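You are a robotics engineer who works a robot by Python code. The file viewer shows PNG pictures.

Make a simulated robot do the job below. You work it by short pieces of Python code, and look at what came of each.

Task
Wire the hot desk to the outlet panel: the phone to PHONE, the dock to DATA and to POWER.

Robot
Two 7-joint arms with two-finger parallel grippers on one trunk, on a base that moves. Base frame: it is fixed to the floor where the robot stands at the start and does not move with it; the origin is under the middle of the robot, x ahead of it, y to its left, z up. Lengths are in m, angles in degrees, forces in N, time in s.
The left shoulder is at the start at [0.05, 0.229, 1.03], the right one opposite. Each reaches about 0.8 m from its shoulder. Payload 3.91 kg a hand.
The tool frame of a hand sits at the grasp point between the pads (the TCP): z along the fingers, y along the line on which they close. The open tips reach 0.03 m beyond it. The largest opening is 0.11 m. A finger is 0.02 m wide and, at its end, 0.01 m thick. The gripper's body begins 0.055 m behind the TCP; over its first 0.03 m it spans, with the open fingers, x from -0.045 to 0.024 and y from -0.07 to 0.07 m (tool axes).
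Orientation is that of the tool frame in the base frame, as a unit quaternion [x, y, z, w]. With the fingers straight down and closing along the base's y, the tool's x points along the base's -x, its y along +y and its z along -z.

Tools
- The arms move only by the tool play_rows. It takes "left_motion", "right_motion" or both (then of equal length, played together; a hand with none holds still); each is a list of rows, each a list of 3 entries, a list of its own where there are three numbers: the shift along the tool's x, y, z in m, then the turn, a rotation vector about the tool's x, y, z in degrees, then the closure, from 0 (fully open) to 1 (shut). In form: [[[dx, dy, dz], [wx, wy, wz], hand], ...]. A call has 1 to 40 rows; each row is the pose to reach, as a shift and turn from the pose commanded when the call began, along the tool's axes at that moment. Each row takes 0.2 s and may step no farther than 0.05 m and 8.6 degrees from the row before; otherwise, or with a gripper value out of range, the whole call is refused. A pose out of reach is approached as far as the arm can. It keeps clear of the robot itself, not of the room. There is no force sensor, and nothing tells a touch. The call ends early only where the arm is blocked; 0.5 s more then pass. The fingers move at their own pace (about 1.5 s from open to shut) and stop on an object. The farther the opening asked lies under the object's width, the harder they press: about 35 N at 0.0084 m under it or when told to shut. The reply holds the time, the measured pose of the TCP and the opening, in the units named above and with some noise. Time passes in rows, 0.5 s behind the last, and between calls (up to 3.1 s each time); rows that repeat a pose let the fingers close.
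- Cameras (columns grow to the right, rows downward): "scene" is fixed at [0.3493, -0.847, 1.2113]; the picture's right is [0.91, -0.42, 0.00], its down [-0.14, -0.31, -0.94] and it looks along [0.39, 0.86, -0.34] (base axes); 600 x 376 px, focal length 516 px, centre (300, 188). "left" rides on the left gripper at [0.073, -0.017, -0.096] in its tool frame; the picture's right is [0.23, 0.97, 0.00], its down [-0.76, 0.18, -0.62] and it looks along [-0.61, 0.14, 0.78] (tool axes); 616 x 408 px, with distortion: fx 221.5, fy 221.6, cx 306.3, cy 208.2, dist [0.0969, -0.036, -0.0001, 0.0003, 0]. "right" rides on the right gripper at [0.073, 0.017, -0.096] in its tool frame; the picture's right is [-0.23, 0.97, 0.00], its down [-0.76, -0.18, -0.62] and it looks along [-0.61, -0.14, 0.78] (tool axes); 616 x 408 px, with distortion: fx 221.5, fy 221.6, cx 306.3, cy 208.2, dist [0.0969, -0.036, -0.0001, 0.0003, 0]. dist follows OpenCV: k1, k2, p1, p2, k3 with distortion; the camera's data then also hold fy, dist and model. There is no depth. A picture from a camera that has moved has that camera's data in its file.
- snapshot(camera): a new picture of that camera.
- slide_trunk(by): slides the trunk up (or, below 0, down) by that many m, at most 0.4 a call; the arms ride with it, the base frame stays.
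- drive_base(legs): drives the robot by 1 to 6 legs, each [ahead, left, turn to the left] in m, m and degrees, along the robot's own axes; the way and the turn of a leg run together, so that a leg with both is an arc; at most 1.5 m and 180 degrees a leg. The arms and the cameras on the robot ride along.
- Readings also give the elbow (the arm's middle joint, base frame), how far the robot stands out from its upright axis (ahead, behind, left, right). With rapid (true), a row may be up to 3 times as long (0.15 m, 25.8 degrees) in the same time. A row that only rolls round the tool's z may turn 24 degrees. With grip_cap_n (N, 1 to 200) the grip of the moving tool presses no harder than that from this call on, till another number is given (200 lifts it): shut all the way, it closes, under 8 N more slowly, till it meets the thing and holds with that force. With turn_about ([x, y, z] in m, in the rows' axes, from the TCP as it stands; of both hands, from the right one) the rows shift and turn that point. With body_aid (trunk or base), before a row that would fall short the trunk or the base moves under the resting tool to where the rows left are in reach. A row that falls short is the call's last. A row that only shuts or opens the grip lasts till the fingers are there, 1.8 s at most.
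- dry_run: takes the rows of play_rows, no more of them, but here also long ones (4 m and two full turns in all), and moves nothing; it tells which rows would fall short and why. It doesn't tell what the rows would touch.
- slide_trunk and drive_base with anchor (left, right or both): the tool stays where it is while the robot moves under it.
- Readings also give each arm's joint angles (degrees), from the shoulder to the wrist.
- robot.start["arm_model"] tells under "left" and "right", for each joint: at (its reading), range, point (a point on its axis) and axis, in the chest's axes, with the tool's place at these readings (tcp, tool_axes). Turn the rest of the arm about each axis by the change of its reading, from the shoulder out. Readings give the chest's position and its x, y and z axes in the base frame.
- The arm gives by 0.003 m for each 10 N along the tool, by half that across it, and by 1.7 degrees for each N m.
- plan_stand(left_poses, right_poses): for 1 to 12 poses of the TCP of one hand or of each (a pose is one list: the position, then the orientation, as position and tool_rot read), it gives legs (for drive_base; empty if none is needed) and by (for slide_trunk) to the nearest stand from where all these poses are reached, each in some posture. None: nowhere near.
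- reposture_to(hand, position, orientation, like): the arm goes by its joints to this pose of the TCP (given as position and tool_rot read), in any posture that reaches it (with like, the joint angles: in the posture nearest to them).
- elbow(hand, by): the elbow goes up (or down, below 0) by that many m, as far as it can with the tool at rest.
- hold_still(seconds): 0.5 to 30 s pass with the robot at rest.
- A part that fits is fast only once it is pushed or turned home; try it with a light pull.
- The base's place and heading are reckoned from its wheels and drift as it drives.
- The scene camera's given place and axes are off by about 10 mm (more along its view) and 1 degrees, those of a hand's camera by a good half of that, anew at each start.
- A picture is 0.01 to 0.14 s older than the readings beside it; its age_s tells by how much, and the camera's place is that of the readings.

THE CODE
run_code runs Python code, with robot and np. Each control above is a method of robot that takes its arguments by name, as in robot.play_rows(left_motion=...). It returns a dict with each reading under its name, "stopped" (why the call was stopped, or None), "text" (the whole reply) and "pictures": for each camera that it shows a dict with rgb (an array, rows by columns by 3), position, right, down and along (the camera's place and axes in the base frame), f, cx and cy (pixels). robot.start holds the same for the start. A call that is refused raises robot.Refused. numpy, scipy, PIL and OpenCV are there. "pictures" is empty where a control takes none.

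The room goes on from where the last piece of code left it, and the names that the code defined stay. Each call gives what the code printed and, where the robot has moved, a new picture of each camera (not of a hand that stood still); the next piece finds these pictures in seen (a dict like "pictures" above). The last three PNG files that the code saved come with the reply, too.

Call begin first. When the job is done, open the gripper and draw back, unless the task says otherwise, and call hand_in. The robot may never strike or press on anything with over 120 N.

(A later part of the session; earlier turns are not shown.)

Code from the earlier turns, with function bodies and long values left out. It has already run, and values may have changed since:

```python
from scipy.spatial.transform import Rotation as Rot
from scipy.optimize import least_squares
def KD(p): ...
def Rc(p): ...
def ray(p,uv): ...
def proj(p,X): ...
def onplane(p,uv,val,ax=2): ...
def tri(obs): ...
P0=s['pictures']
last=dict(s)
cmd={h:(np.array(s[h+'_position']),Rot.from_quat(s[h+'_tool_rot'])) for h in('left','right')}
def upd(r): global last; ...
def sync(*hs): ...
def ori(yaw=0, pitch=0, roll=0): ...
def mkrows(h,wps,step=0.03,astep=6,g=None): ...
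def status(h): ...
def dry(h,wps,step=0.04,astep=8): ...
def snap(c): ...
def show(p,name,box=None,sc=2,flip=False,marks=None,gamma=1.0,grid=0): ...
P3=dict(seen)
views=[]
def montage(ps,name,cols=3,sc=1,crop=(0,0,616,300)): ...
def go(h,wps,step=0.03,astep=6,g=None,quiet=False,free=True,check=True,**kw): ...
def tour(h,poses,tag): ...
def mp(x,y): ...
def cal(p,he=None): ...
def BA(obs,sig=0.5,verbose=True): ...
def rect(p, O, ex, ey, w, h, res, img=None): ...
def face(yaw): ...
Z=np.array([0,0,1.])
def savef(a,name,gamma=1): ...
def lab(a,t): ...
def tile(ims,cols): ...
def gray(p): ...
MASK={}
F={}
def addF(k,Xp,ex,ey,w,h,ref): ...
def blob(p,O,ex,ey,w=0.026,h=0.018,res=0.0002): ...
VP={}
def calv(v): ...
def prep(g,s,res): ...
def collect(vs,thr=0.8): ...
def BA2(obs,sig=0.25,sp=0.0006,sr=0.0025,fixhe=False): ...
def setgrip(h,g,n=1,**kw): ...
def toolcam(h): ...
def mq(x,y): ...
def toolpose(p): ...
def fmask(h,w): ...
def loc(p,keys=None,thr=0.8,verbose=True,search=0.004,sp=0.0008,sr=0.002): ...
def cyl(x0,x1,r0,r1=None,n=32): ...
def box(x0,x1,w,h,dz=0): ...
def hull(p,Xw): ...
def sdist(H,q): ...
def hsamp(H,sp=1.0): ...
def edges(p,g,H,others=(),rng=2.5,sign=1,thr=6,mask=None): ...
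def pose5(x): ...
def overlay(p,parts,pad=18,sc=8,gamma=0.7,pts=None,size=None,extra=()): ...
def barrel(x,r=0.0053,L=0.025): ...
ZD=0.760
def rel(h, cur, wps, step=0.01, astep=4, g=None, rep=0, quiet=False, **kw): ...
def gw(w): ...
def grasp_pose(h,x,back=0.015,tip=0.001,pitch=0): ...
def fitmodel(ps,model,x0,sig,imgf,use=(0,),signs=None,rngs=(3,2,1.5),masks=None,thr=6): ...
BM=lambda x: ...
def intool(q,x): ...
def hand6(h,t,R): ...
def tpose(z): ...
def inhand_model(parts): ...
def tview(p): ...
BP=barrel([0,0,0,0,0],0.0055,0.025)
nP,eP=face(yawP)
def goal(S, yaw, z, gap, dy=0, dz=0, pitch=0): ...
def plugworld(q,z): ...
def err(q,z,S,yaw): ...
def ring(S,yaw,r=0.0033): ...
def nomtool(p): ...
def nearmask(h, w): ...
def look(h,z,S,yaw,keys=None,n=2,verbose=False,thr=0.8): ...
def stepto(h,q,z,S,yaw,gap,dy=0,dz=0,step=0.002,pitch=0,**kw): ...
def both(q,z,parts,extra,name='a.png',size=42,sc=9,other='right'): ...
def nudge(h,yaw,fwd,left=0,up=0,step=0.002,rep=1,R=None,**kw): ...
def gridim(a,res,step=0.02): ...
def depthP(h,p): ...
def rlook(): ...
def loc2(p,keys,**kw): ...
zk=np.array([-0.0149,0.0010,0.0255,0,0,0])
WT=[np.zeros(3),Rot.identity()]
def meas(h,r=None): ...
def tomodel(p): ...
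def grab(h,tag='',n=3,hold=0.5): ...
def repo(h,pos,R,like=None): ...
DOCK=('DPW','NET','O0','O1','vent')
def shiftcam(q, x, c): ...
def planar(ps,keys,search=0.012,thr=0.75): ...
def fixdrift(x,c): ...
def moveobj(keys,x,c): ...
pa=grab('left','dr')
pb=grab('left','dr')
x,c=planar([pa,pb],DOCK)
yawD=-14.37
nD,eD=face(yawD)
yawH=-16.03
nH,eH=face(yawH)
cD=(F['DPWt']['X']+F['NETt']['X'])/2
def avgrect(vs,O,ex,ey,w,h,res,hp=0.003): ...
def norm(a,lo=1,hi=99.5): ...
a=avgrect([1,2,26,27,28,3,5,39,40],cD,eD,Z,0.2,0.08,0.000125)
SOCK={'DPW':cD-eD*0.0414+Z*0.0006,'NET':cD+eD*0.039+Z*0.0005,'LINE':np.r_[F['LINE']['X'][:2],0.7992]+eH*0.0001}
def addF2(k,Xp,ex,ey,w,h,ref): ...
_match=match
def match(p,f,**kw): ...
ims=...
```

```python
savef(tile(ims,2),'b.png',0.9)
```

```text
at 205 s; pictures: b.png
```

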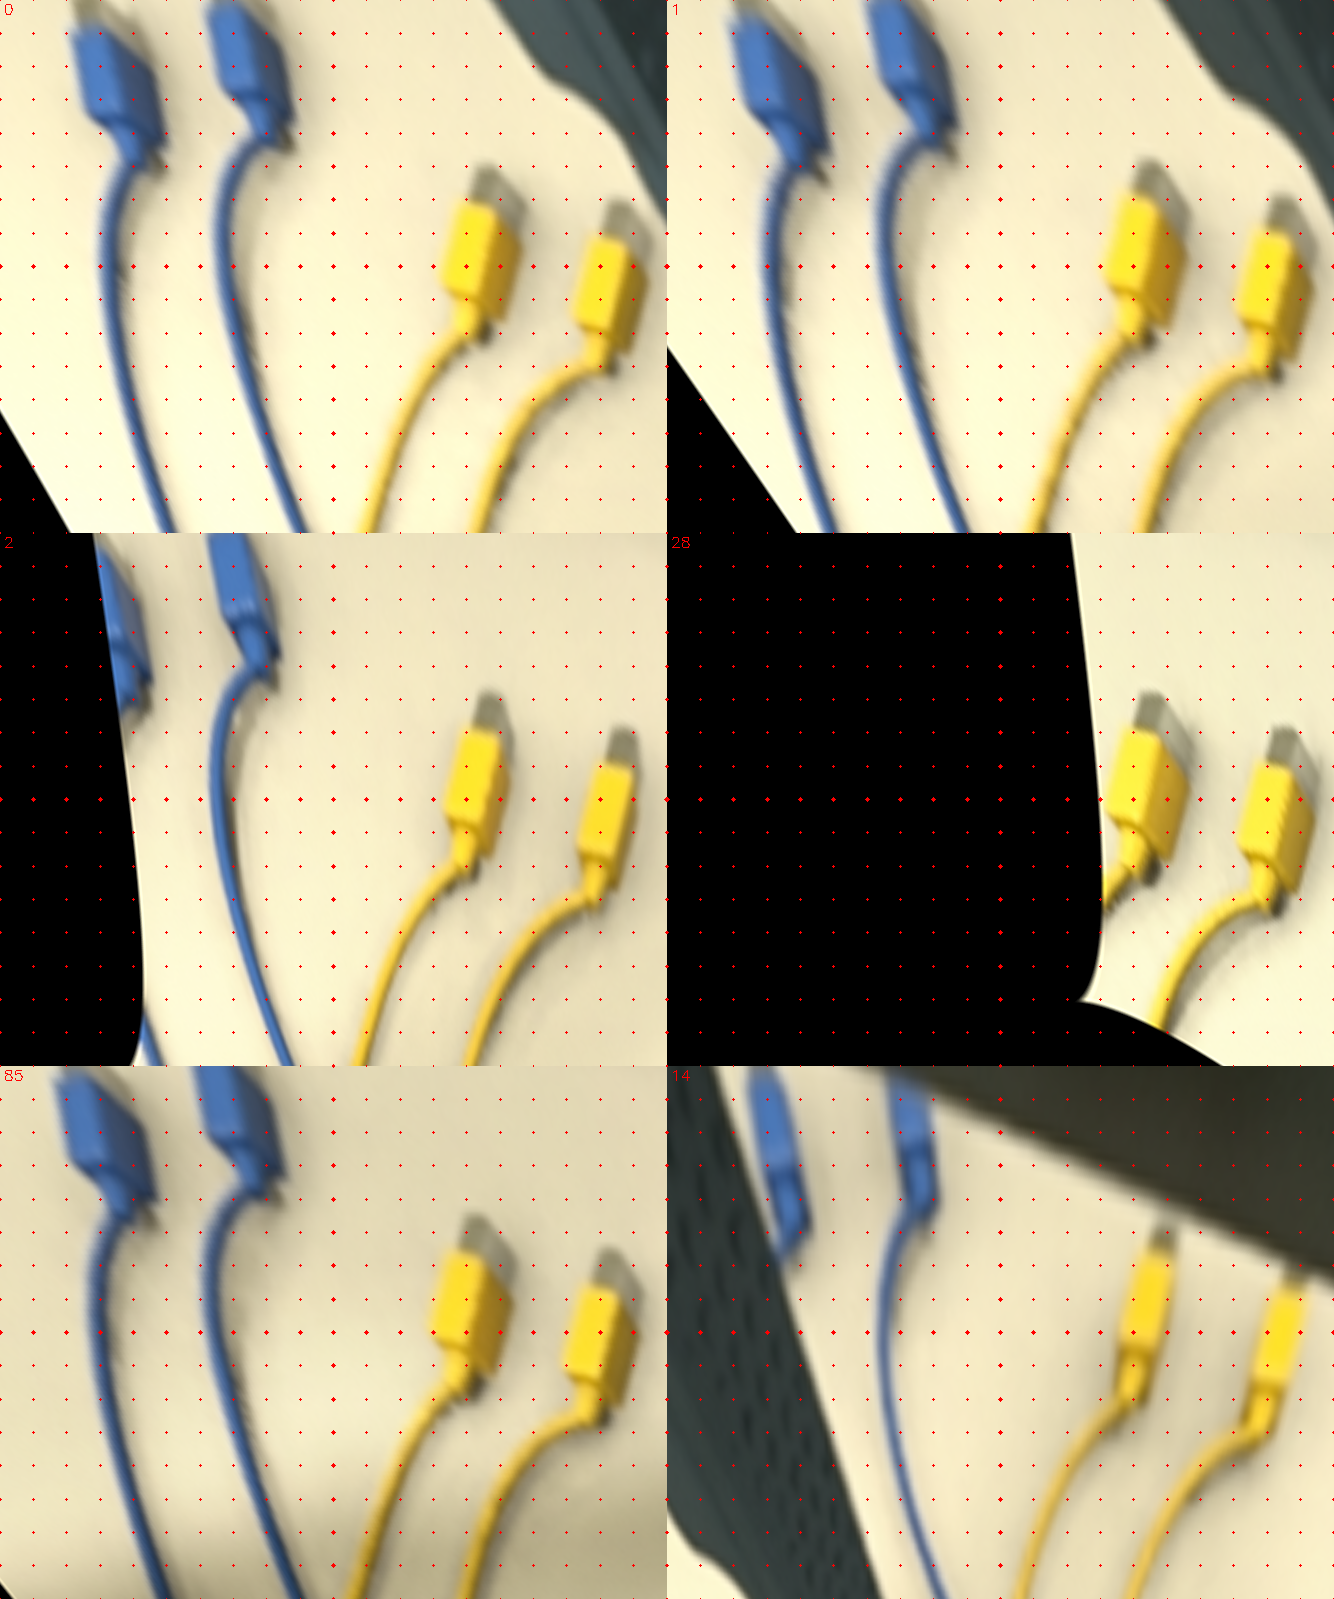

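```python
def yel(p):
    a=p['f32'];return -( (a[...,0]+a[...,1])/2-a[...,2])/(a.sum(2)/3+20)*200
def blu(p):
    a=p['f32'];return -(a[...,2]-a[...,0])/(a.sum(2)/3+20)*200
def rj(x,w=0.0115,h=0.015,L=0.024,nw=0.008,nh=0.0117,nl=0.012):
    t,R=pose5(x)
    return [t+R.apply(P) for P in(box(-L,0,w,h),box(0,nl,nw,nh),cyl(-L-0.010,-L,0.003,0.0035))]
vs=[0,1,2,28,14,26,85,12];ps=[calv(v) for v in vs]
RJ={}
for nm,x0,im in(('y1',[1.010,0.189,0.7675,-10,0,0],yel),('y2',[1.000,0.150,0.7675,-10,0,0],yel),('b2',[1.075,0.262,0.7675,-5,0,0],blu),('b1',[1.066,0.301,0.7675,-5,0,0],blu)):
    pp=[p for p in ps if not(nm[0]=='b' and p['id'] in(28,12,2))]
    x,info=fitmodel(pp,lambda x:rj(x[:6],*x[6:9]),x0+[0.0115,0.015,0.024],[.003,.003,.003,8,1,1,.003,.003,.003],im,rngs=(5,4,3,2,1.5),thr=10)
    print(nm,x,info['med'],info['n']);RJ[nm]=x
x=RJ['y1'];savef(tile([overlay(p,rj(x[:6],*x[6:9]),size=25,sc=9,gamma=1) for p in ps],4),'a.png')
x=RJ['b2'];savef(tile([overlay(p,rj(x[:6],*x[6:9]),size=25,sc=9,gamma=1) for p in ps if p['id'] not in(28,12)],3),'b.png')
```

```text
y1 [  1.0122   0.1896   0.7663 -14.2424  -0.5624  -0.147    0.0101   0.0129
   0.0218] 0.196 234
y2 [  1.0022   0.1506   0.7662 -14.5873  -0.2839   0.1031   0.0098   0.0133
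   0.022 ] 0.186 181
b2 [1.0739 0.2627 0.769  9.8635 0.0629 0.1821 0.0078 0.0136 0.025 ] 0.604 80
b1 [1.066  0.3019 0.7679 6.5512 0.051  0.0788 0.0079 0.0133 0.0239] 0.477 113
at 205 s; pictures: a.png, b.png
```

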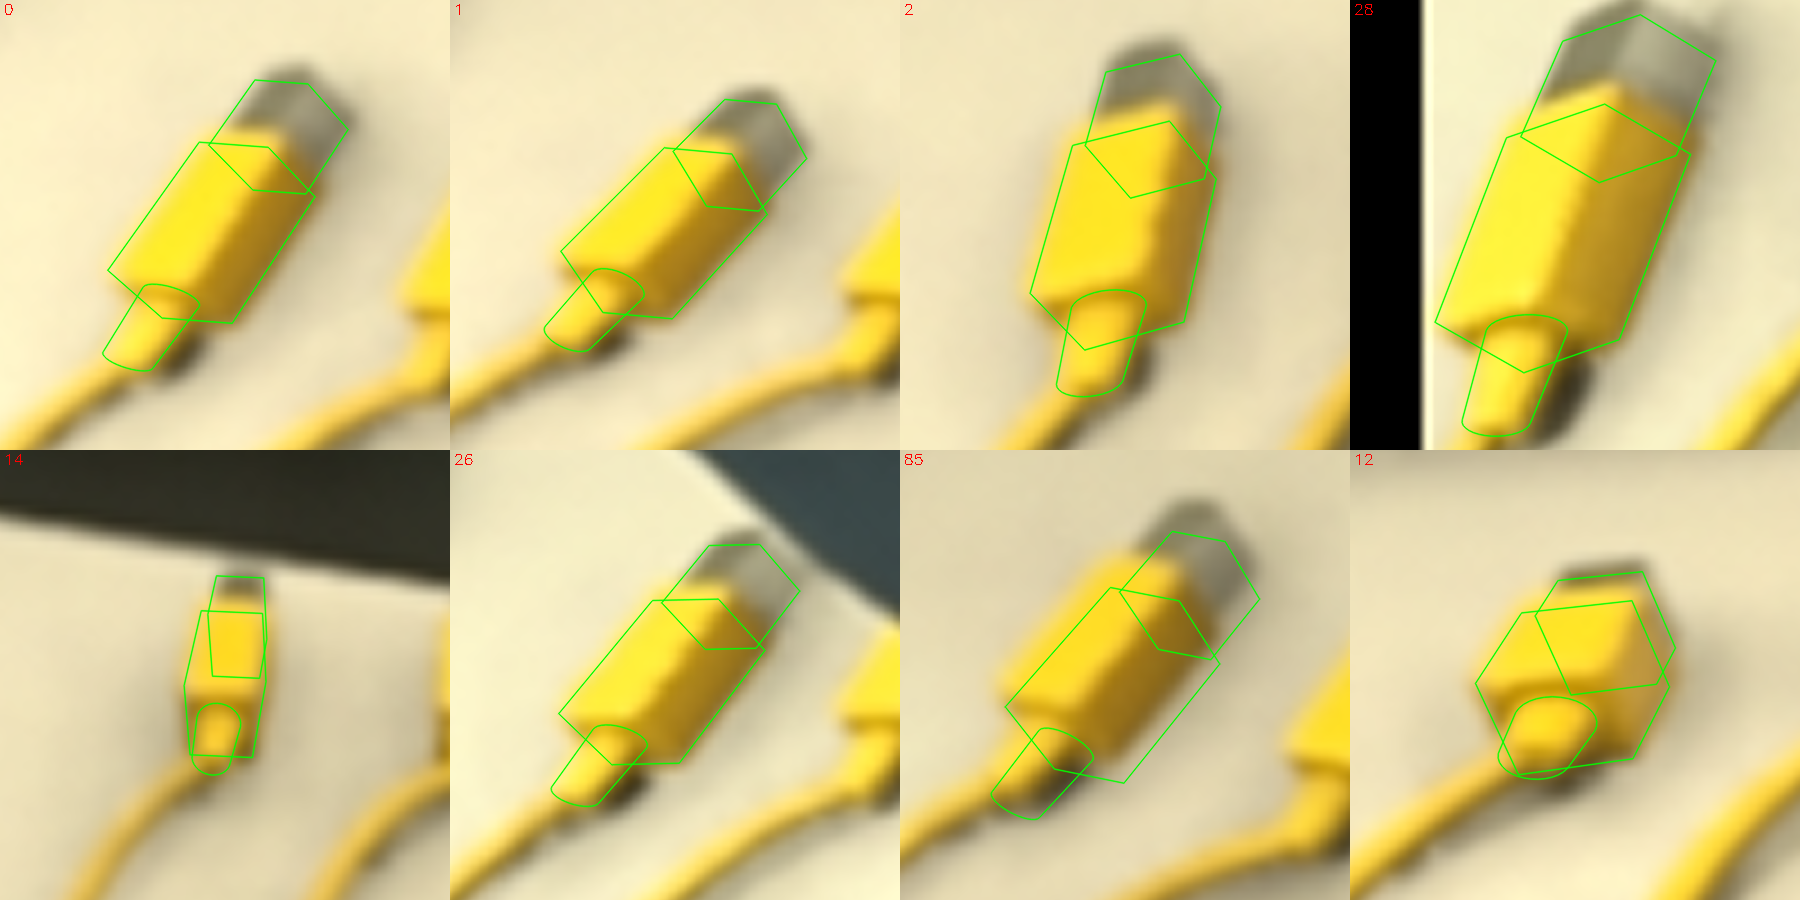

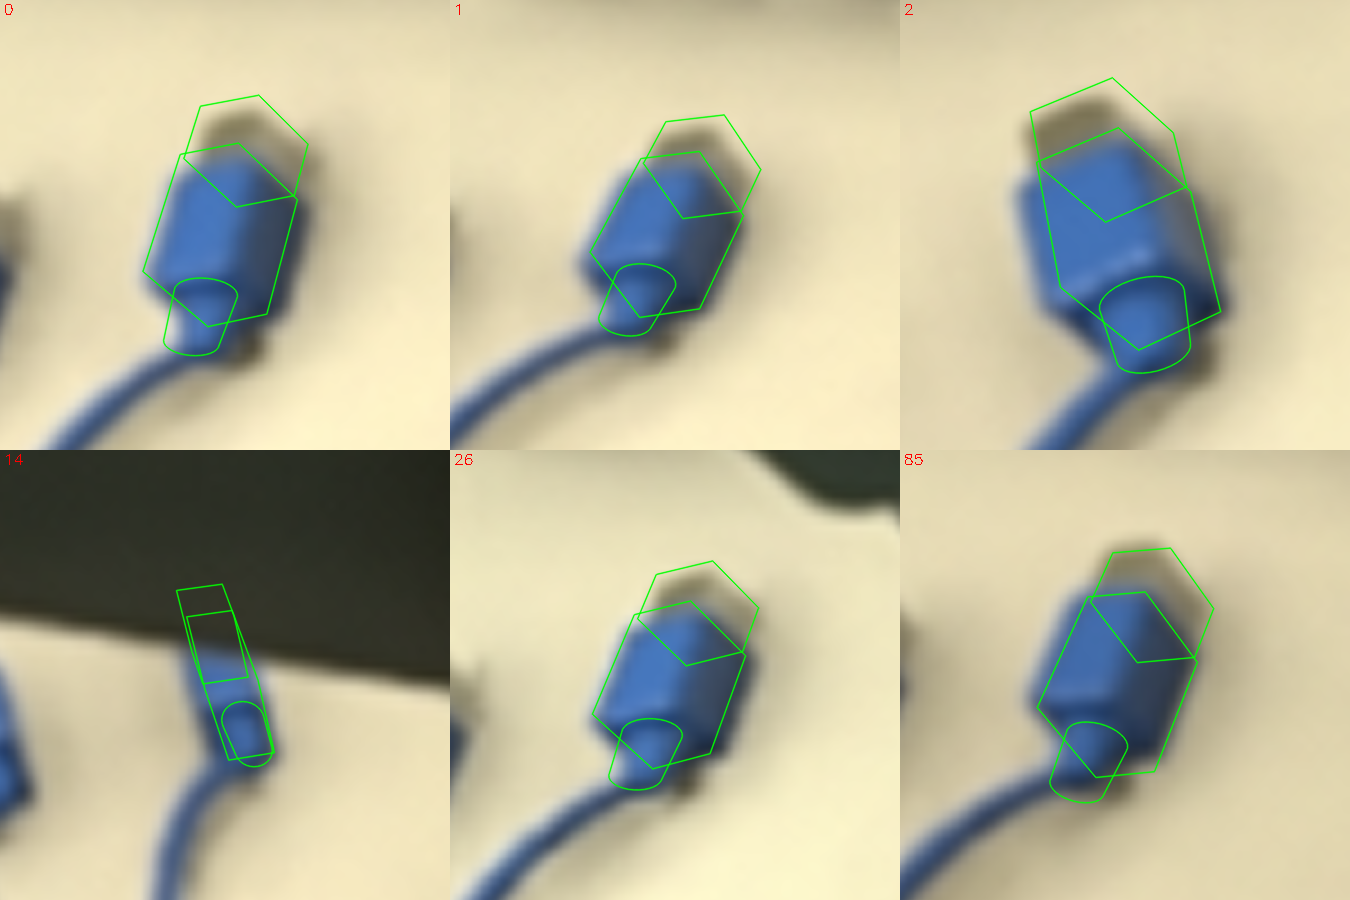

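```python
def look(h,z,S,yaw,keys=None,n=2,verbose=False,thr=0.75,search=0.005,sp=0.0012,sr=0.003):
    p=grab(h,'ins',n=n);q=loc(p,keys=keys,search=search,sp=sp,sr=sr,verbose=verbose,thr=thr)
    ok=p['id'] in VP
    if not ok: print('NOT LOCATED')
    e=err(q,z,S,yaw);return q,e,ok
SD=F['DPW_S']['X']
q,e,ok=look('left',zk,SD,yawD,DOCK,verbose=True)
stepto('left',q,zk,SD,yawD,0.015,0,0.025,step=0.006);q,e,ok=look('left',zk,SD,yawD,DOCK,verbose=True)
stepto('left',q,zk,SD,yawD,0.014,0,0.0,step=0.004);q,e,ok=look('left',zk,SD,yawD,DOCK,verbose=True)
t,R=plugworld(q,zk);savef(overlay(q,[t+R.apply(P) for P in BP],size=42,sc=9,gamma=0.5,extra=[ring(SD,yawD)]),'a.png')
savef(gridim(norm(np.log(5+rect(q,cD,eD,Z,0.2,0.09,0.000125,gray(q))[0].clip(0)),1,92),0.000125,0.01),'b.png')
```

```text
view 86 n 5 shift [-0.73  1.19  0.09] rot [ 0.02 -0.01 -0.03] rms 0.056 ['NETt', 'vent20', 'NETw0', 'NETw1', 'NETw2']
gap 30.5 left -0.7 up 60.9 mm | yaw 0.4 pitch 0.0 roll 0.0
left asked [ 15.2  -3.1 -35.9] got [ 15.2  -0.2 -35.2] rot [ 0.01  0.11 -0.58] w 0.0105
view 87 n 4 shift [-0.41 -0.09  0.66] rot [-0.01 -0.   -0.04] rms 0.062 ['NETt', 'NETw0', 'NETw1', 'NETw2']
gap 15.3 left 0.8 up 25.1 mm | yaw -0.1 pitch -0.0 roll -0.1
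left asked [  1.1  -1.2 -25.1] got [  0.9  -3.8 -27. ] rot [0. 0. 0.] w 0.0105
view 88 n 5 shift [-0.09  0.   -0.41] rot [-0.04 -0.02 -0.04] rms 0.145 ['NETt', 'NET', 'NETw0', 'NETw1', 'NETw2']
gap 13.9 left -0.9 up -0.4 mm | yaw -0.1 pitch 0.0 roll 0.0
at 210 s; pictures: scene, left, a.png, b.png
```

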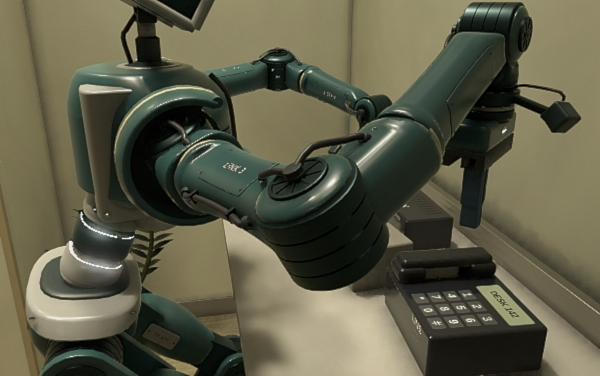

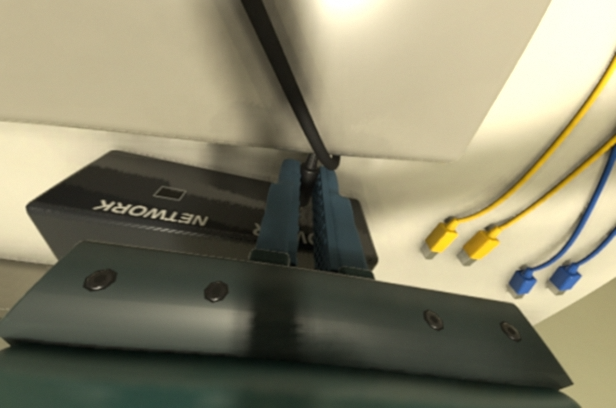

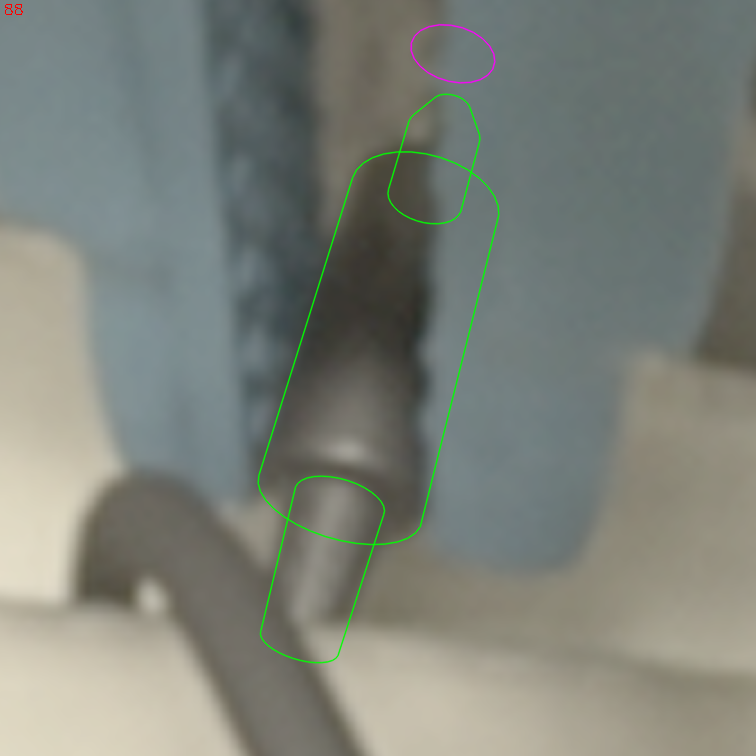

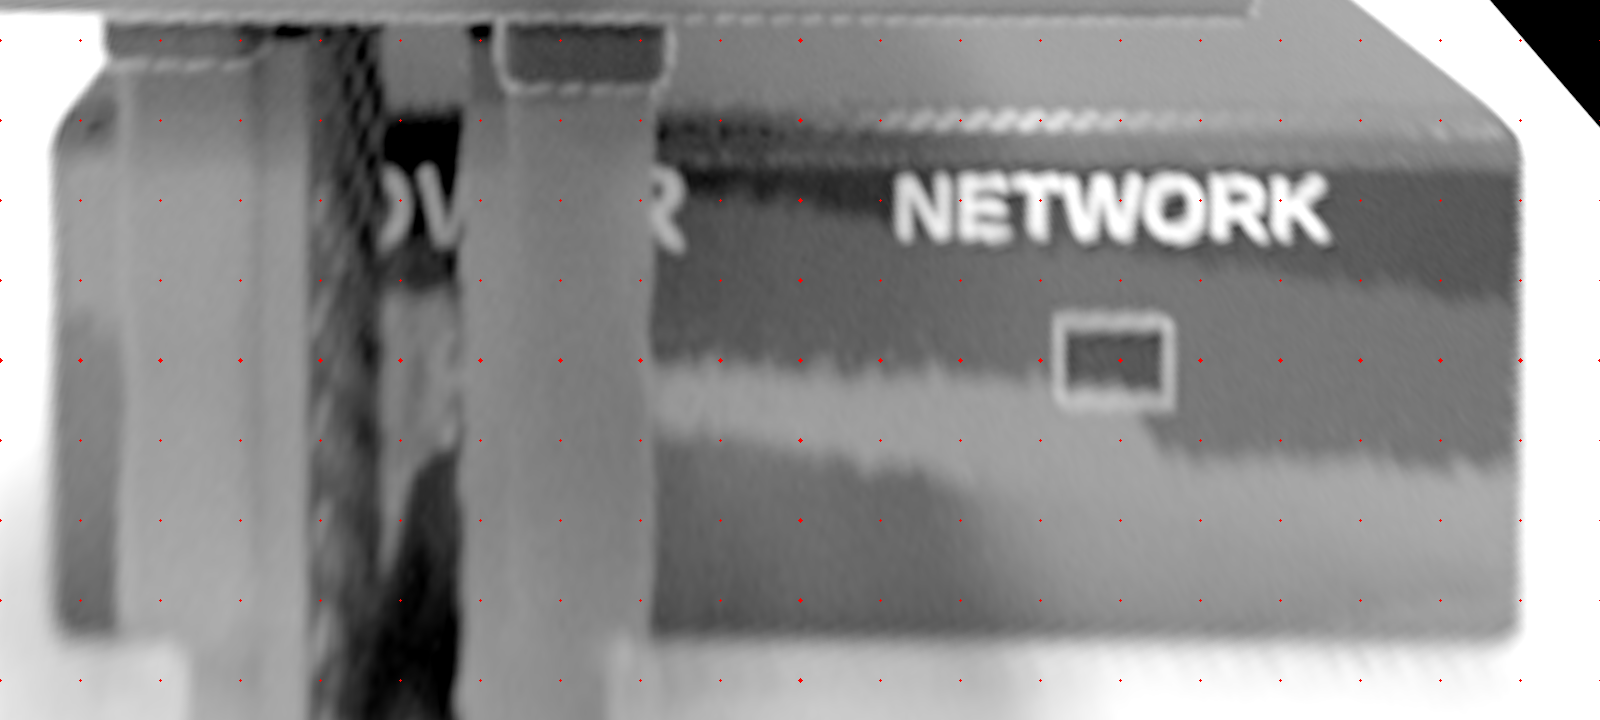

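```python
show(P0['right'],'a.png',(0,130,240,250),6,False,grid=20,gamma=0.8)
for p_,uv in((P0['right'],(100,187)),(P0['right'],(180,187)),(P3['right'],(60,114)),(P3['right'],(170,112))):
    w=onplane(p_,uv,0.0);print(w,(w-cD)@nD,(w-cD)@eD)
for v,uv in((0,(230,233)),(0,(400,243)),(85,(60,222)),(85,(470,280))):
    w=onplane(calv(v),uv,ZD);print('rail foot',w,(w-cD)@nD,(w-cD)@eD)
```

```text
[ 0.7512 -1.5468  0.    ] 0.21110055369713915 1.5248737169418123
[ 0.8576 -1.0766  0.    ] 0.19750649199806777 1.0428934341428144
[ 0.8047 -1.3806  0.    ] 0.2216629397580901 1.3505284174962466
[ 0.8955 -0.9514  0.    ] 0.20313005307540766 0.9122149846423175
rail foot [ 1.0522 -0.1506  0.76  ] 0.1561681339315656 0.09756304467063437
rail foot [1.1183 0.1272 0.76  ] 0.15128945114753264 -0.18791067118107388
rail foot [ 1.0181 -0.2687  0.76  ] 0.15245127930738994 0.22044793848931155
rail foot [1.1488 0.2993 0.76  ] 0.1380804637042475 -0.36221740297678084
at 210 s; pictures: a.png
```

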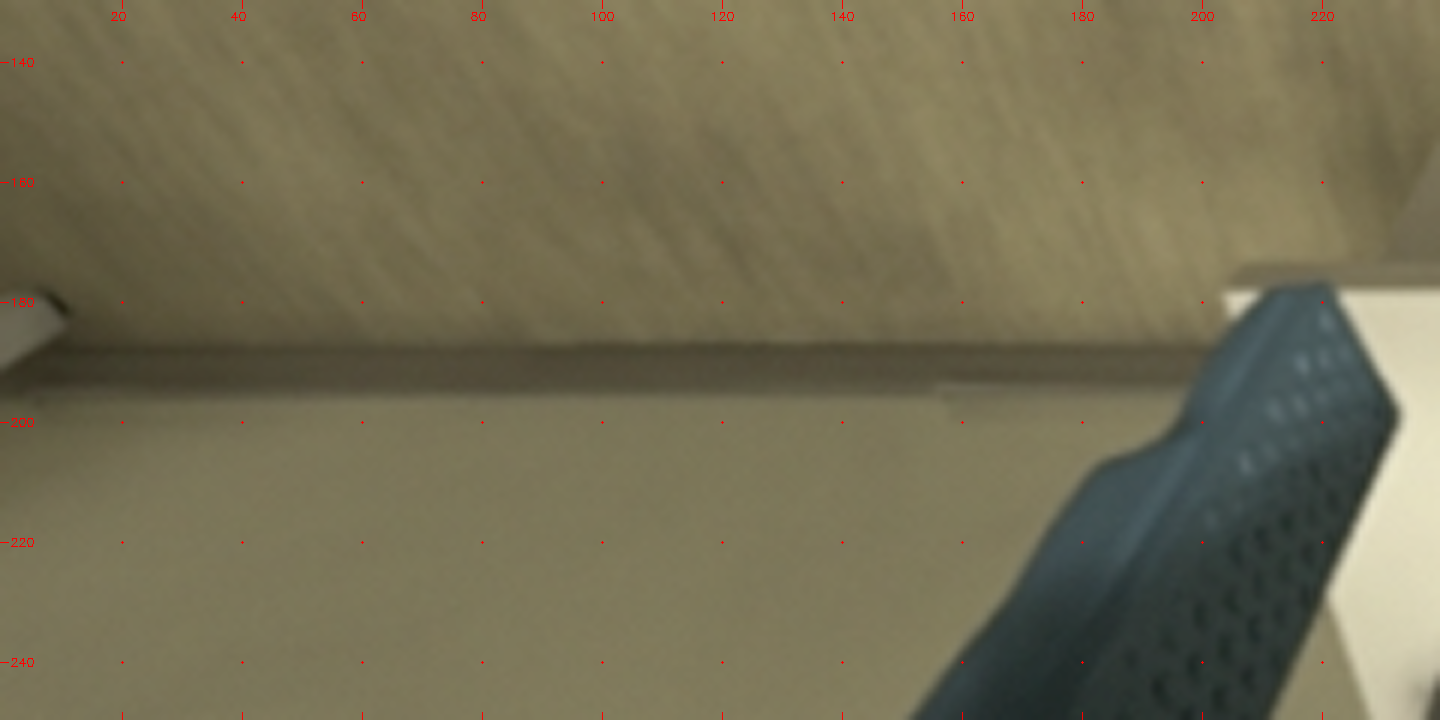

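```python
from scipy.spatial import cKDTree
def boxpts(x0,x1,y0,y1,z0,z1,d=0.008):
    g=[np.linspace(a,b,max(2,int(np.ceil((b-a)/d))+1)) for a,b in((x0,x1),(y0,y1),(z0,z1))]
    P=np.array(np.meshgrid(*g)).reshape(3,-1).T
    m=np.zeros(len(P),bool)
    for i in range(3): m|=(P[:,i]==g[i][0])|(P[:,i]==g[i][-1])
    return P[m]
def handpts(h,w,fingers=True):
    sg=-1 if h=='left' else 1
    P=[boxpts(-0.045,0.024,-0.07,0.07,-0.118,-0.055)]
    a=np.linspace(0,2*np.pi,24)
    for z in np.linspace(-0.235,-0.118,12): P.append(np.c_[0.044*np.cos(a),0.044*np.sin(a),np.full(24,z)])
    u=np.random.RandomState(0).randn(150,3);P.append(np.array([0.083,sg*0.019,-0.109])+0.027*u/np.linalg.norm(u,axis=1)[:,None])
    if fingers:
        for s_ in(1,-1):
            P.append(boxpts(-0.01,0.01,w/2,w/2+0.01,0.008,0.03,0.005)*[1,s_,1]);P.append(boxpts(-0.01,0.01,w/2,w/2+0.017,-0.036,0.008,0.005)*[1,s_,1]);P.append(boxpts(-0.02,0.02,w/2,w/2+0.024,-0.055,-0.036)*[1,s_,1])
    return np.vstack(P)
def boxdist(P,c,n,e,dn,de,z1):
    d=P-c;a=d@n;b=d@e
    q=np.c_[np.maximum(dn[0]-a,a-dn[1]),np.maximum(de[0]-b,b-de[1]),P[:,2]-z1]
    return (np.linalg.norm(np.maximum(q,0),axis=1)+np.minimum(q.max(1),0)).min()
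def frames():
    cp=(F['DATA_S']['X']+F['POWER_S']['X'])/2;ep=F['DATA_S']['ex'];cd=(F['DPW_S']['X']+F['NET_S']['X'])/2;ed=F['NET_S']['ex'];eh=F['LINE_S']['ex']
    return (cp,np.cross(Z,ep),ep),(cd,np.cross(Z,ed),ed),(F['LINE_S']['X'],np.cross(Z,eh),eh)
cD0=cD.copy();nD0=nD.copy();eD0=eD.copy()
def room(P):
    fp,fd,fh=frames();d=P-cD0;a=d@nD0-0.022*(d@eD0)
    return dict(wall=round(0.188-a.max(),3),rail=round(boxdist(P,cD0,nD0,eD0,(0.152,0.19),(-1,1),0.81),3),dock=round(boxdist(P,*fd,(0,0.095),(-0.092,0.092),0.828),3),panel=round(boxdist(P,*fp,(0,0.109),(-0.148,0.148),0.838),3),
      phone=round(boxdist(P,*fh,(0,0.16),(-0.145,0.044),0.828),3),handset=round(boxdist(P,*fh,(0,0.16),(-0.14,-0.085),0.872),3),desk=round(P[:,2].min()-ZD,3))
def world(h,pose,w,**k): return pose[0]+pose[1].apply(handpts(h,w,**k))
def leangoal(S,yaw,z,gap,roll):
    n,e=face(yaw);Rp=pose5([0,0,0,yaw,0,roll])[1];t,R=tpose(z);Rt=Rp*R.inv();return S-n*gap-Rt.apply(t),Rt
def backstop(c,n,e,depth,lat,R,ztip,gap=0):
    # closed fingers with their nearest point on the back face
    Pf=R.apply(boxpts(-0.01,0.01,-0.01,0.01,0.01,0.03,0.005));tip=R.apply([0,0,0.03])
    t=c+n*(depth+gap-(Pf@n).min())+e*(lat-tip@e);t[2]=ztip-tip[2];return t,R
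for lroll in(0,-20):
    Lp=leangoal(SD,yawD,zk,0,lroll);PL=world('left',Lp,0.011);T=cKDTree(PL);print('left',lroll,Lp[1].apply([0,0,1]),room(PL))
    for yw in(90,105,120):
      for pt in(30,40):
        for lat in(-0.04,-0.02):
            Rr=ori(yawD+90,pt)*Rot.from_euler('z',-(yw-90),degrees=True)
            Rp=backstop(cD,nD,eD,0.095,lat,Rr,0.812);PR=world('right',Rp,0.0)
            print('  ',yw,pt,lat,'hand',round(T.query(PR)[0].min(),3),{k:float(v) for k,v in room(PR).items() if k in('wall','rail','dock','handset')})
```

```text
left 0 [ 0.  0. -1.] {'wall': np.float64(0.155), 'rail': np.float64(0.141), 'dock': np.float64(0.005), 'panel': np.float64(0.036), 'phone': np.float64(0.236), 'handset': np.float64(0.235), 'desk': np.float64(0.035)}
   90 30 -0.04 hand 0.005 {'wall': 0.012, 'rail': 0.034, 'dock': -0.002, 'handset': 0.142}
   90 30 -0.02 hand 0.005 {'wall': 0.013, 'rail': 0.034, 'dock': -0.002, 'handset': 0.123}
   90 40 -0.04 hand 0.005 {'wall': 0.013, 'rail': 0.032, 'dock': -0.006, 'handset': 0.13}
   90 40 -0.02 hand 0.005 {'wall': 0.013, 'rail': 0.032, 'dock': -0.006, 'handset': 0.11}
   105 30 -0.04 hand 0.001 {'wall': 0.007, 'rail': 0.032, 'dock': -0.002, 'handset': 0.146}
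   105 30 -0.02 hand 0.001 {'wall': 0.008, 'rail': 0.032, 'dock': -0.002, 'handset': 0.127}
   105 40 -0.04 hand 0.001 {'wall': 0.007, 'rail': 0.03, 'dock': -0.003, 'handset': 0.135}
   105 40 -0.02 hand 0.001 {'wall': 0.008, 'rail': 0.03, 'dock': -0.003, 'handset': 0.116}
   120 30 -0.04 hand 0.001 {'wall': 0.007, 'rail': 0.03, 'dock': -0.001, 'handset': 0.157}
   120 30 -0.02 hand 0.003 {'wall': 0.007, 'rail': 0.03, 'dock': -0.001, 'handset': 0.139}
   120 40 -0.04 hand 0.002 {'wall': 0.007, 'rail': 0.03, 'dock': -0.002, 'handset': 0.146}
   120 40 -0.02 hand 0.003 {'wall': 0.007, 'rail': 0.03, 'dock': -0.002, 'handset': 0.128}
left -20 [-0.0849 -0.3313 -0.9397] {'wall': np.float64(0.154), 'rail': np.float64(0.129), 'dock': np.float64(0.005), 'panel': np.float64(0.038), 'phone': np.float64(0.271), 'handset': np.float64(0.268), 'desk': np.float64(0.03)}
   90 30 -0.04 hand 0.005 {'wall': 0.012, 'rail': 0.034, 'dock': -0.002, 'handset': 0.142}
   90 30 -0.02 hand 0.005 {'wall': 0.013, 'rail': 0.034, 'dock': -0.002, 'handset': 0.123}
   90 40 -0.04 hand 0.005 {'wall': 0.013, 'rail': 0.032, 'dock': -0.006, 'handset': 0.13}
   90 40 -0.02 hand 0.007 {'wall': 0.013, 'rail': 0.032, 'dock': -0.006, 'handset': 0.11}
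   105 30 -0.04 hand 0.001 {'wall': 0.007, 'rail': 0.032, 'dock': -0.002, 'handset': 0.146}
   105 30 -0.02 hand 0.004 {'wall': 0.008, 'rail': 0.032, 'dock': -0.002, 'handset': 0.127}
   105 40 -0.04 hand 0.003 {'wall': 0.007, 'rail': 0.03, 'dock': -0.003, 'handset': 0.135}
   105 40 -0.02 hand 0.017 {'wall': 0.008, 'rail': 0.03, 'dock': -0.003, 'handset': 0.116}
   120 30 -0.04 hand 0.004 {'wall': 0.007, 'rail': 0.03, 'dock': -0.001, 'handset': 0.157}
   120 30 -0.02 hand 0.019 {'wall': 0.007, 'rail': 0.03, 'dock': -0.001, 'handset': 0.139}
   120 40 -0.04 hand 0.018 {'wall': 0.007, 'rail': 0.03, 'dock': -0.002, 'handset': 0.146}
   120 40 -0.02 hand 0.032 {'wall': 0.007, 'rail': 0.03, 'dock': -0.002, 'handset': 0.128}
at 210 s; pictures: none, as the robot has not moved
```

```python
HB=handpts('right',0.0,fingers=False);HF=handpts('right',0.0)
FP=np.vstack([boxpts(-0.01,0.01,-0.01,0.01,0.008,0.03,0.004),boxpts(-0.01,0.01,-0.017,0.017,-0.036,0.008,0.004)])
def backstop(c,n,e,depth,lat,R,ztip,ztop,gap=0):
    tip=R.apply([0,0,0.03]);Pf=R.apply(FP);zz=Pf[:,2]-tip[2]+ztip;Pf=Pf[zz<ztop-0.002]
    t=c+n*(depth+gap-(Pf@n).min())+e*(lat-tip@e);t[2]=ztip-tip[2];return t,R
def leanR(yaw,lean_right,lean_fwd,spin):
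    # wrist leans to the right by lean_right, toward the robot by lean_fwd; spin about the fingers
    return ori(yaw,lean_fwd,lean_right)*Rot.from_euler('z',-spin,degrees=True)
print(leanR(0,30,0,0).apply([0,0,1]))
def search(S,z,wl,lats,lrolls):
  for lroll in lrolls:
    Lp=leangoal(S,yawD,z,0,lroll);T=cKDTree(world('left',Lp,wl));out=[]
    for spin in range(-30,181,15):
      for lr in(15,25,35,45,55):
        for lf in(-8,0,8):
          for lat in lats:
            Rp=backstop(cD,nD,eD,0.095,lat,leanR(yawD,lr,lf,spin),0.813,0.828);PR=Rp[0]+Rp[1].apply(HB);rm=room(PR);hd=T.query(PR)[0].min()
            out.append((min(hd,rm['wall']-0.004,rm['rail'],rm['dock']+0.004,rm['handset']),spin,lr,lf,lat,round(hd,3),float(rm['wall']),float(rm['dock'])))
    out.sort(reverse=True);print('left lean',lroll)
    for o in out[:6]: print('  ',np.round(o,3))
search(SD,zk,0.011,(-0.03,),(0,-20,-30))
```

```text
[ 0.     0.5   -0.866]
left lean 0
   [ 0.009 15.    45.     0.    -0.03   0.014  0.021  0.005]
   [ 0.007 30.    35.     8.    -0.03   0.007  0.017  0.022]
   [ 0.007 30.    45.     8.    -0.03   0.007  0.017  0.01 ]
   [ 0.005 30.    55.     8.    -0.03   0.01   0.017  0.001]
   [  0.005 135.     35.      0.     -0.03    0.005   0.009   0.017]
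   [ 0.005 90.    25.     0.    -0.03   0.005  0.012  0.05 ]
left lean -20
   [ 0.018  0.    35.     0.    -0.03   0.021  0.037  0.014]
   [ 0.017 15.    35.     0.    -0.03   0.033  0.021  0.014]
   [ 0.016 15.    25.     0.    -0.03   0.018  0.02   0.032]
   [ 0.015 15.    35.     8.    -0.03   0.021  0.032  0.011]
   [  0.013 135.     35.      8.     -0.03    0.027   0.017   0.012]
   [ 0.012 30.    45.     8.    -0.03   0.012  0.017  0.01 ]
left lean -30
   [ 0.022  0.    25.     0.    -0.03   0.022  0.037  0.032]
   [ 0.021 15.    25.     8.    -0.03   0.021  0.032  0.029]
   [  0.019 135.     25.      8.     -0.03    0.025   0.023   0.029]
   [ 0.018  0.    35.     0.    -0.03   0.037  0.037  0.014]
   [ 0.017 15.    35.     0.    -0.03   0.036  0.021  0.014]
   [  0.017 -15.     35.      8.     -0.03    0.018   0.026   0.013]
at 210 s; pictures: none, as the robot has not moved
```

```python
def goal(S,yaw,z,gap,dy=0,dz=0,pitch=0,roll=0):
    n,e=face(yaw);Rp=pose5([0,0,0,yaw,pitch,roll])[1];t,R=tpose(z)
    Rt=Rp*R.inv();return S-n*gap-e*dy+Z*dz-Rt.apply(t),Rt
zk2=zk.copy();zk2[5]=25   # call the plug's 'up' turned in the hand
q,e,ok=look('left',zk,SD,yawD,DOCK)
print(goal(SD,yawD,zk2,0.014)[1].apply([0,0,1]))
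wps=[goal(SD,yawD,zk,0.014,roll=-a) for a in(5,10,15,20,25)]
print(wps[-1][1].apply([0,0,1]))
rel('left',toolpose(q),wps,step=0.005,astep=3,rep=1)
q,e,ok=look('left',zk2,SD,yawD,DOCK,verbose=True)
J=list(last['right_joint angles']);J[6]=-140
repo('right',(0.78,-0.40,1.0),ori(-10,0),J)
Rb=leanR(yawD,30,0,5)
Bp=backstop(cD,nD,eD,0.095,-0.03,Rb,0.813,0.828,gap=0.008)
up=-Rb.apply([0,0,1])
wps=[(Bp[0]+up*0.07+eD*0.12+Z*0.04-nD*0.02,Rb),(Bp[0]+up*0.05+eD*0.03,Rb),(Bp[0],Rb)]
print(dry('right',wps))
```

```text
gap 13.8 left -0.9 up -0.3 mm | yaw -0.1 pitch 0.0 roll 0.0
[-0.1049 -0.4094 -0.9063]
[-0.1049 -0.4094 -0.9063]
left asked [ 2.8 11.5 -1.7] got [ 1.8 12.  -0.7] rot [-24.26   6.21  -0.09] w 0.0105
view 90 n 7 shift [-0.41  0.67  0.16] rot [ 0.05 -0.16 -0.  ] rms 0.137 ['NETt', 'NET', 'O1', 'vent20', 'NETw0', 'NETw1', 'NETw2']
gap 14.1 left 0.3 up 0.4 mm | yaw 0.0 pitch 0.0 roll 0.2
right t 218.5 pos [ 0.7798 -0.4     1.0008] err mm [-0.2 -0.   0.8] rot err [-0.2 -0.2 -0. ] w 0.0003 J [117.2, 77.6, -90.2, 109.0, -75.3, 112.7, -139.9]
every row is in reach
at 218 s; pictures: scene, right, left
```

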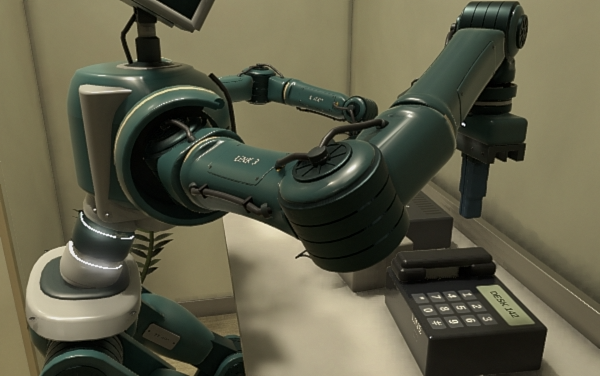

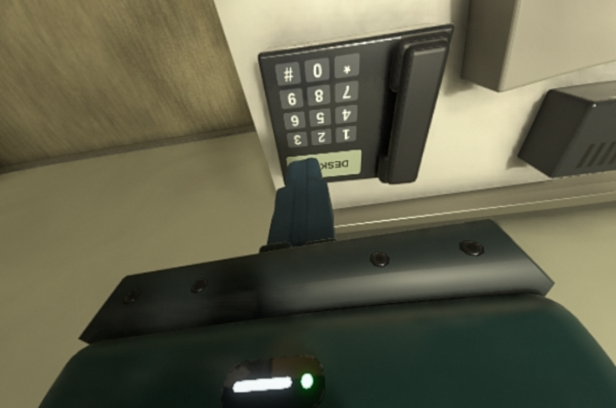

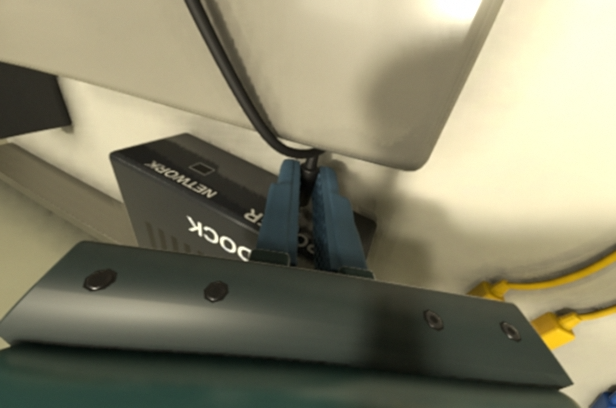

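```python
def pathcheck(h,wps,w=None,start=None):
    o='left' if h=='right' else 'right';w=last[h+'_grip_width'] if w is None else w
    T=cKDTree(world(o,meas(o),last[o+'_grip_width']));H=handpts(h,w);p,R=start or meas(h)
    for q_,Q in wps:
        q_=np.array(q_);best={};dv=(R.inv()*Q).as_rotvec()
        for s_ in np.linspace(0,1,9):
            P=p+(q_-p)*s_+(R*Rot.from_rotvec(dv*s_)).apply(H);d=room(P);d['hand']=round(T.query(P)[0].min(),3)
            for k in d: best[k]=min(best.get(k,9),float(d[k]))
        print({k:v for k,v in best.items() if v<0.06});p,R=q_,Q
pathcheck('right',wps)
go('right',wps[:2],step=0.015)
pr=grab('right','brace');qr=loc(pr,keys=DOCK,search=0.005,sp=0.0012)
def dockrel(q):
    t,R=toolpose(q);tip=t+R.apply([0,0,0.03]);return np.array([(tip-cD)@nD,(tip-cD)@eD,tip[2]])
print(dockrel(qr),last['right_elbow'],last['left_elbow'])
```

```text
{'wall': 0.048}
{'wall': 0.026, 'rail': 0.05, 'dock': 0.025}
{'wall': 0.025, 'rail': 0.027, 'dock': 0.008, 'desk': 0.048, 'hand': 0.026}
right t 224.6 pos [ 1.0249 -0.0832  0.8811] err mm [-0.5  1.1 -1.1] rot err [-0.   0.2  0.3] w 0.0003 J [91.2, 24.9, -89.3, 68.5, -70.5, 67.9, -134.9]
view 91 n 4 shift [-0.27  0.06 -2.09] rot [ 0.13  0.   -0.11] rms 1.551 ['vent00', 'vent01', 'vent10', 'vent21']
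[0.1126 0.0239 0.8533] [0.7606, -0.3473, 1.0371] [0.7936, 0.3817, 1.0276]
at 225 s; pictures: scene, right
```

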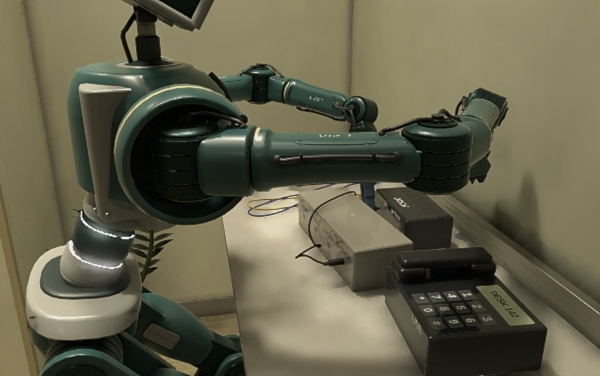

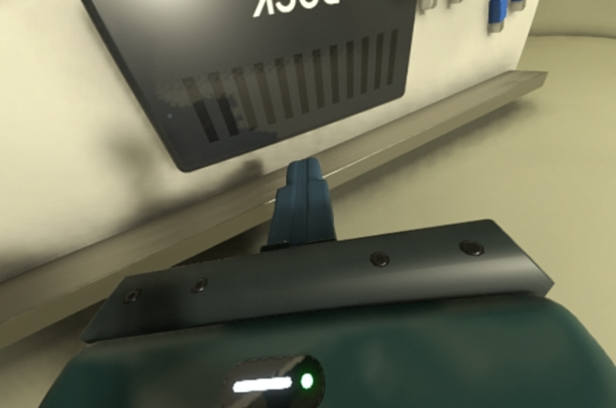

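```python
VP.pop(pr['id'],None)
go('right',[wps[2]],step=0.01)
pr=grab('right','brace');qr=cal(pr);print(dockrel(qr),'wanted',((Bp[0]+Rb.apply([0,0,0.03])-cD)@nD))
O=cD+nD*0.06;O[2]=0.828
savef(gridim(rect(qr,O,eD,nD,0.2,0.14,0.0002)[0],0.0002,0.005),'a.png',0.7)
```

```text
right t 226.9 pos [ 1.0393 -0.0308  0.8388] err mm [ 0.1  0.2 -0.1] rot err [-0.1  0.4 -0.2] w 0.0003 J [86.4, 15.3, -90.5, 60.1, -73.5, 63.2, -134.7]
[ 0.1143 -0.0313  0.8141] wanted 0.11383350440839396
at 227 s; pictures: scene, right, a.png
```

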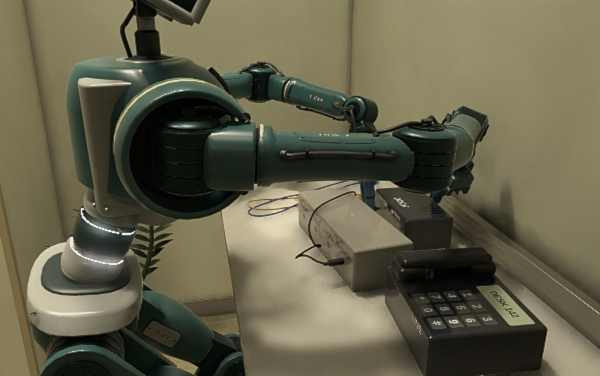

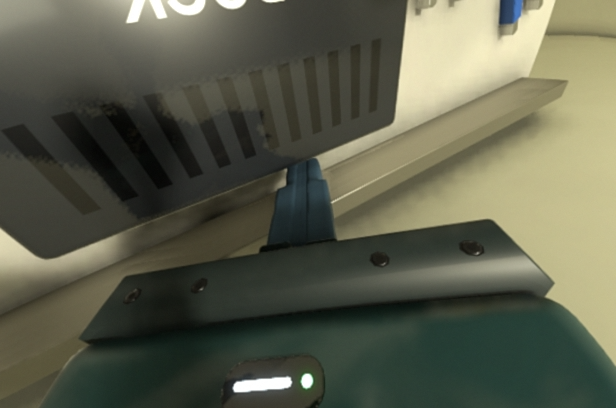

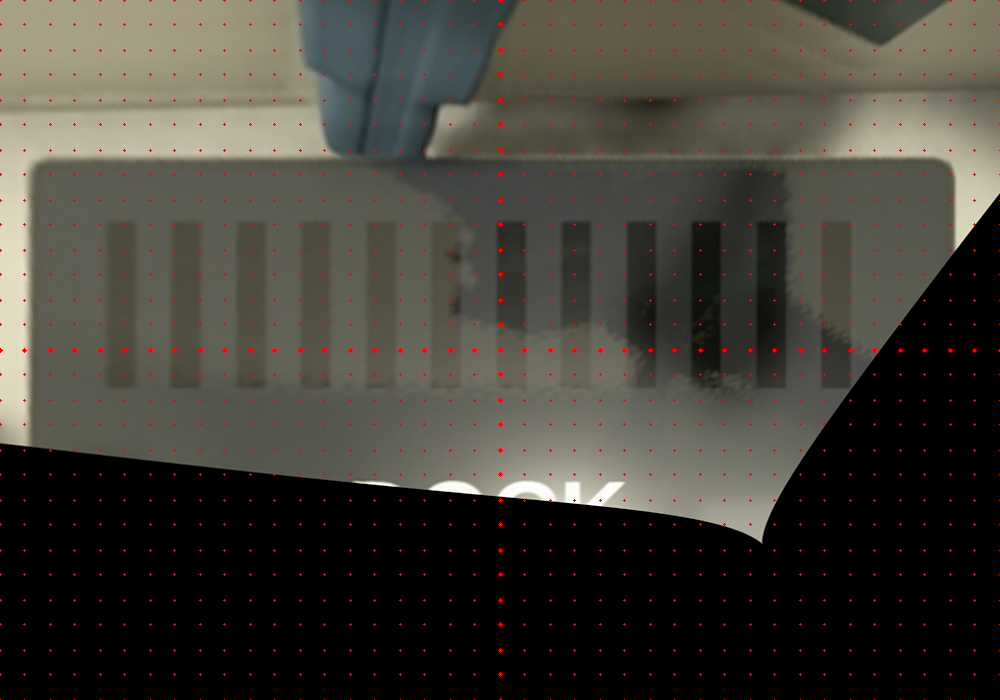

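```python
nudge('right',yawD,-0.004)
SD=F['DPW_S']['X']-Z*0.0002
def servo(h,z,S,yaw,gap,keys,tol=0.00035,nmax=4,**kw):
    q,e,ok=look(h,z,S,yaw,keys,**kw)
    for i in range(nmax):
        assert ok
        if abs(e[0]-gap)<0.0007 and abs(e[1])<tol and abs(e[2])<tol: break
        nudge(h,yaw,e[0]-gap,-e[1],-e[2],quiet=True,check=False);q,e,ok=look(h,z,S,yaw,keys,**kw)
    return q,e
q,e=servo('left',zk2,SD,yawD,0.0105,DOCK,verbose=True)
t,R=plugworld(q,zk2);savef(overlay(q,[t+R.apply(P) for P in BP],size=42,sc=9,gamma=0.5,extra=[ring(SD,yawD)]),'a.png')
savef(gridim(norm(np.log(5+rect(q,cD,eD,Z,0.2,0.09,0.000125,gray(q))[0].clip(0)),1,92),0.000125,0.01),'b.png')
```

```text
right asked [-3.9  1.   0. ] got [-3.1  0.2 -0.9] rot [-0.01 -0.11 -0.03] w 0.0003
view 93 n 7 shift [-0.47  0.68  0.15] rot [ 0.06 -0.15  0.  ] rms 0.143 ['NETt', 'NET', 'O1', 'vent20', 'NETw0', 'NETw1', 'NETw2']
gap 14.1 left 0.3 up 0.6 mm | yaw 0.0 pitch 0.0 roll 0.2
view 94 n 7 shift [-0.49  0.41 -0.73] rot [ 0.13 -0.11 -0.03] rms 0.178 ['NETt', 'NET', 'O1', 'vent20', 'NETw0', 'NETw1', 'NETw2']
gap 10.4 left 0.1 up 0.1 mm | yaw -0.1 pitch 0.1 roll -0.1
at 230 s; pictures: scene, right, left, a.png, b.png
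```

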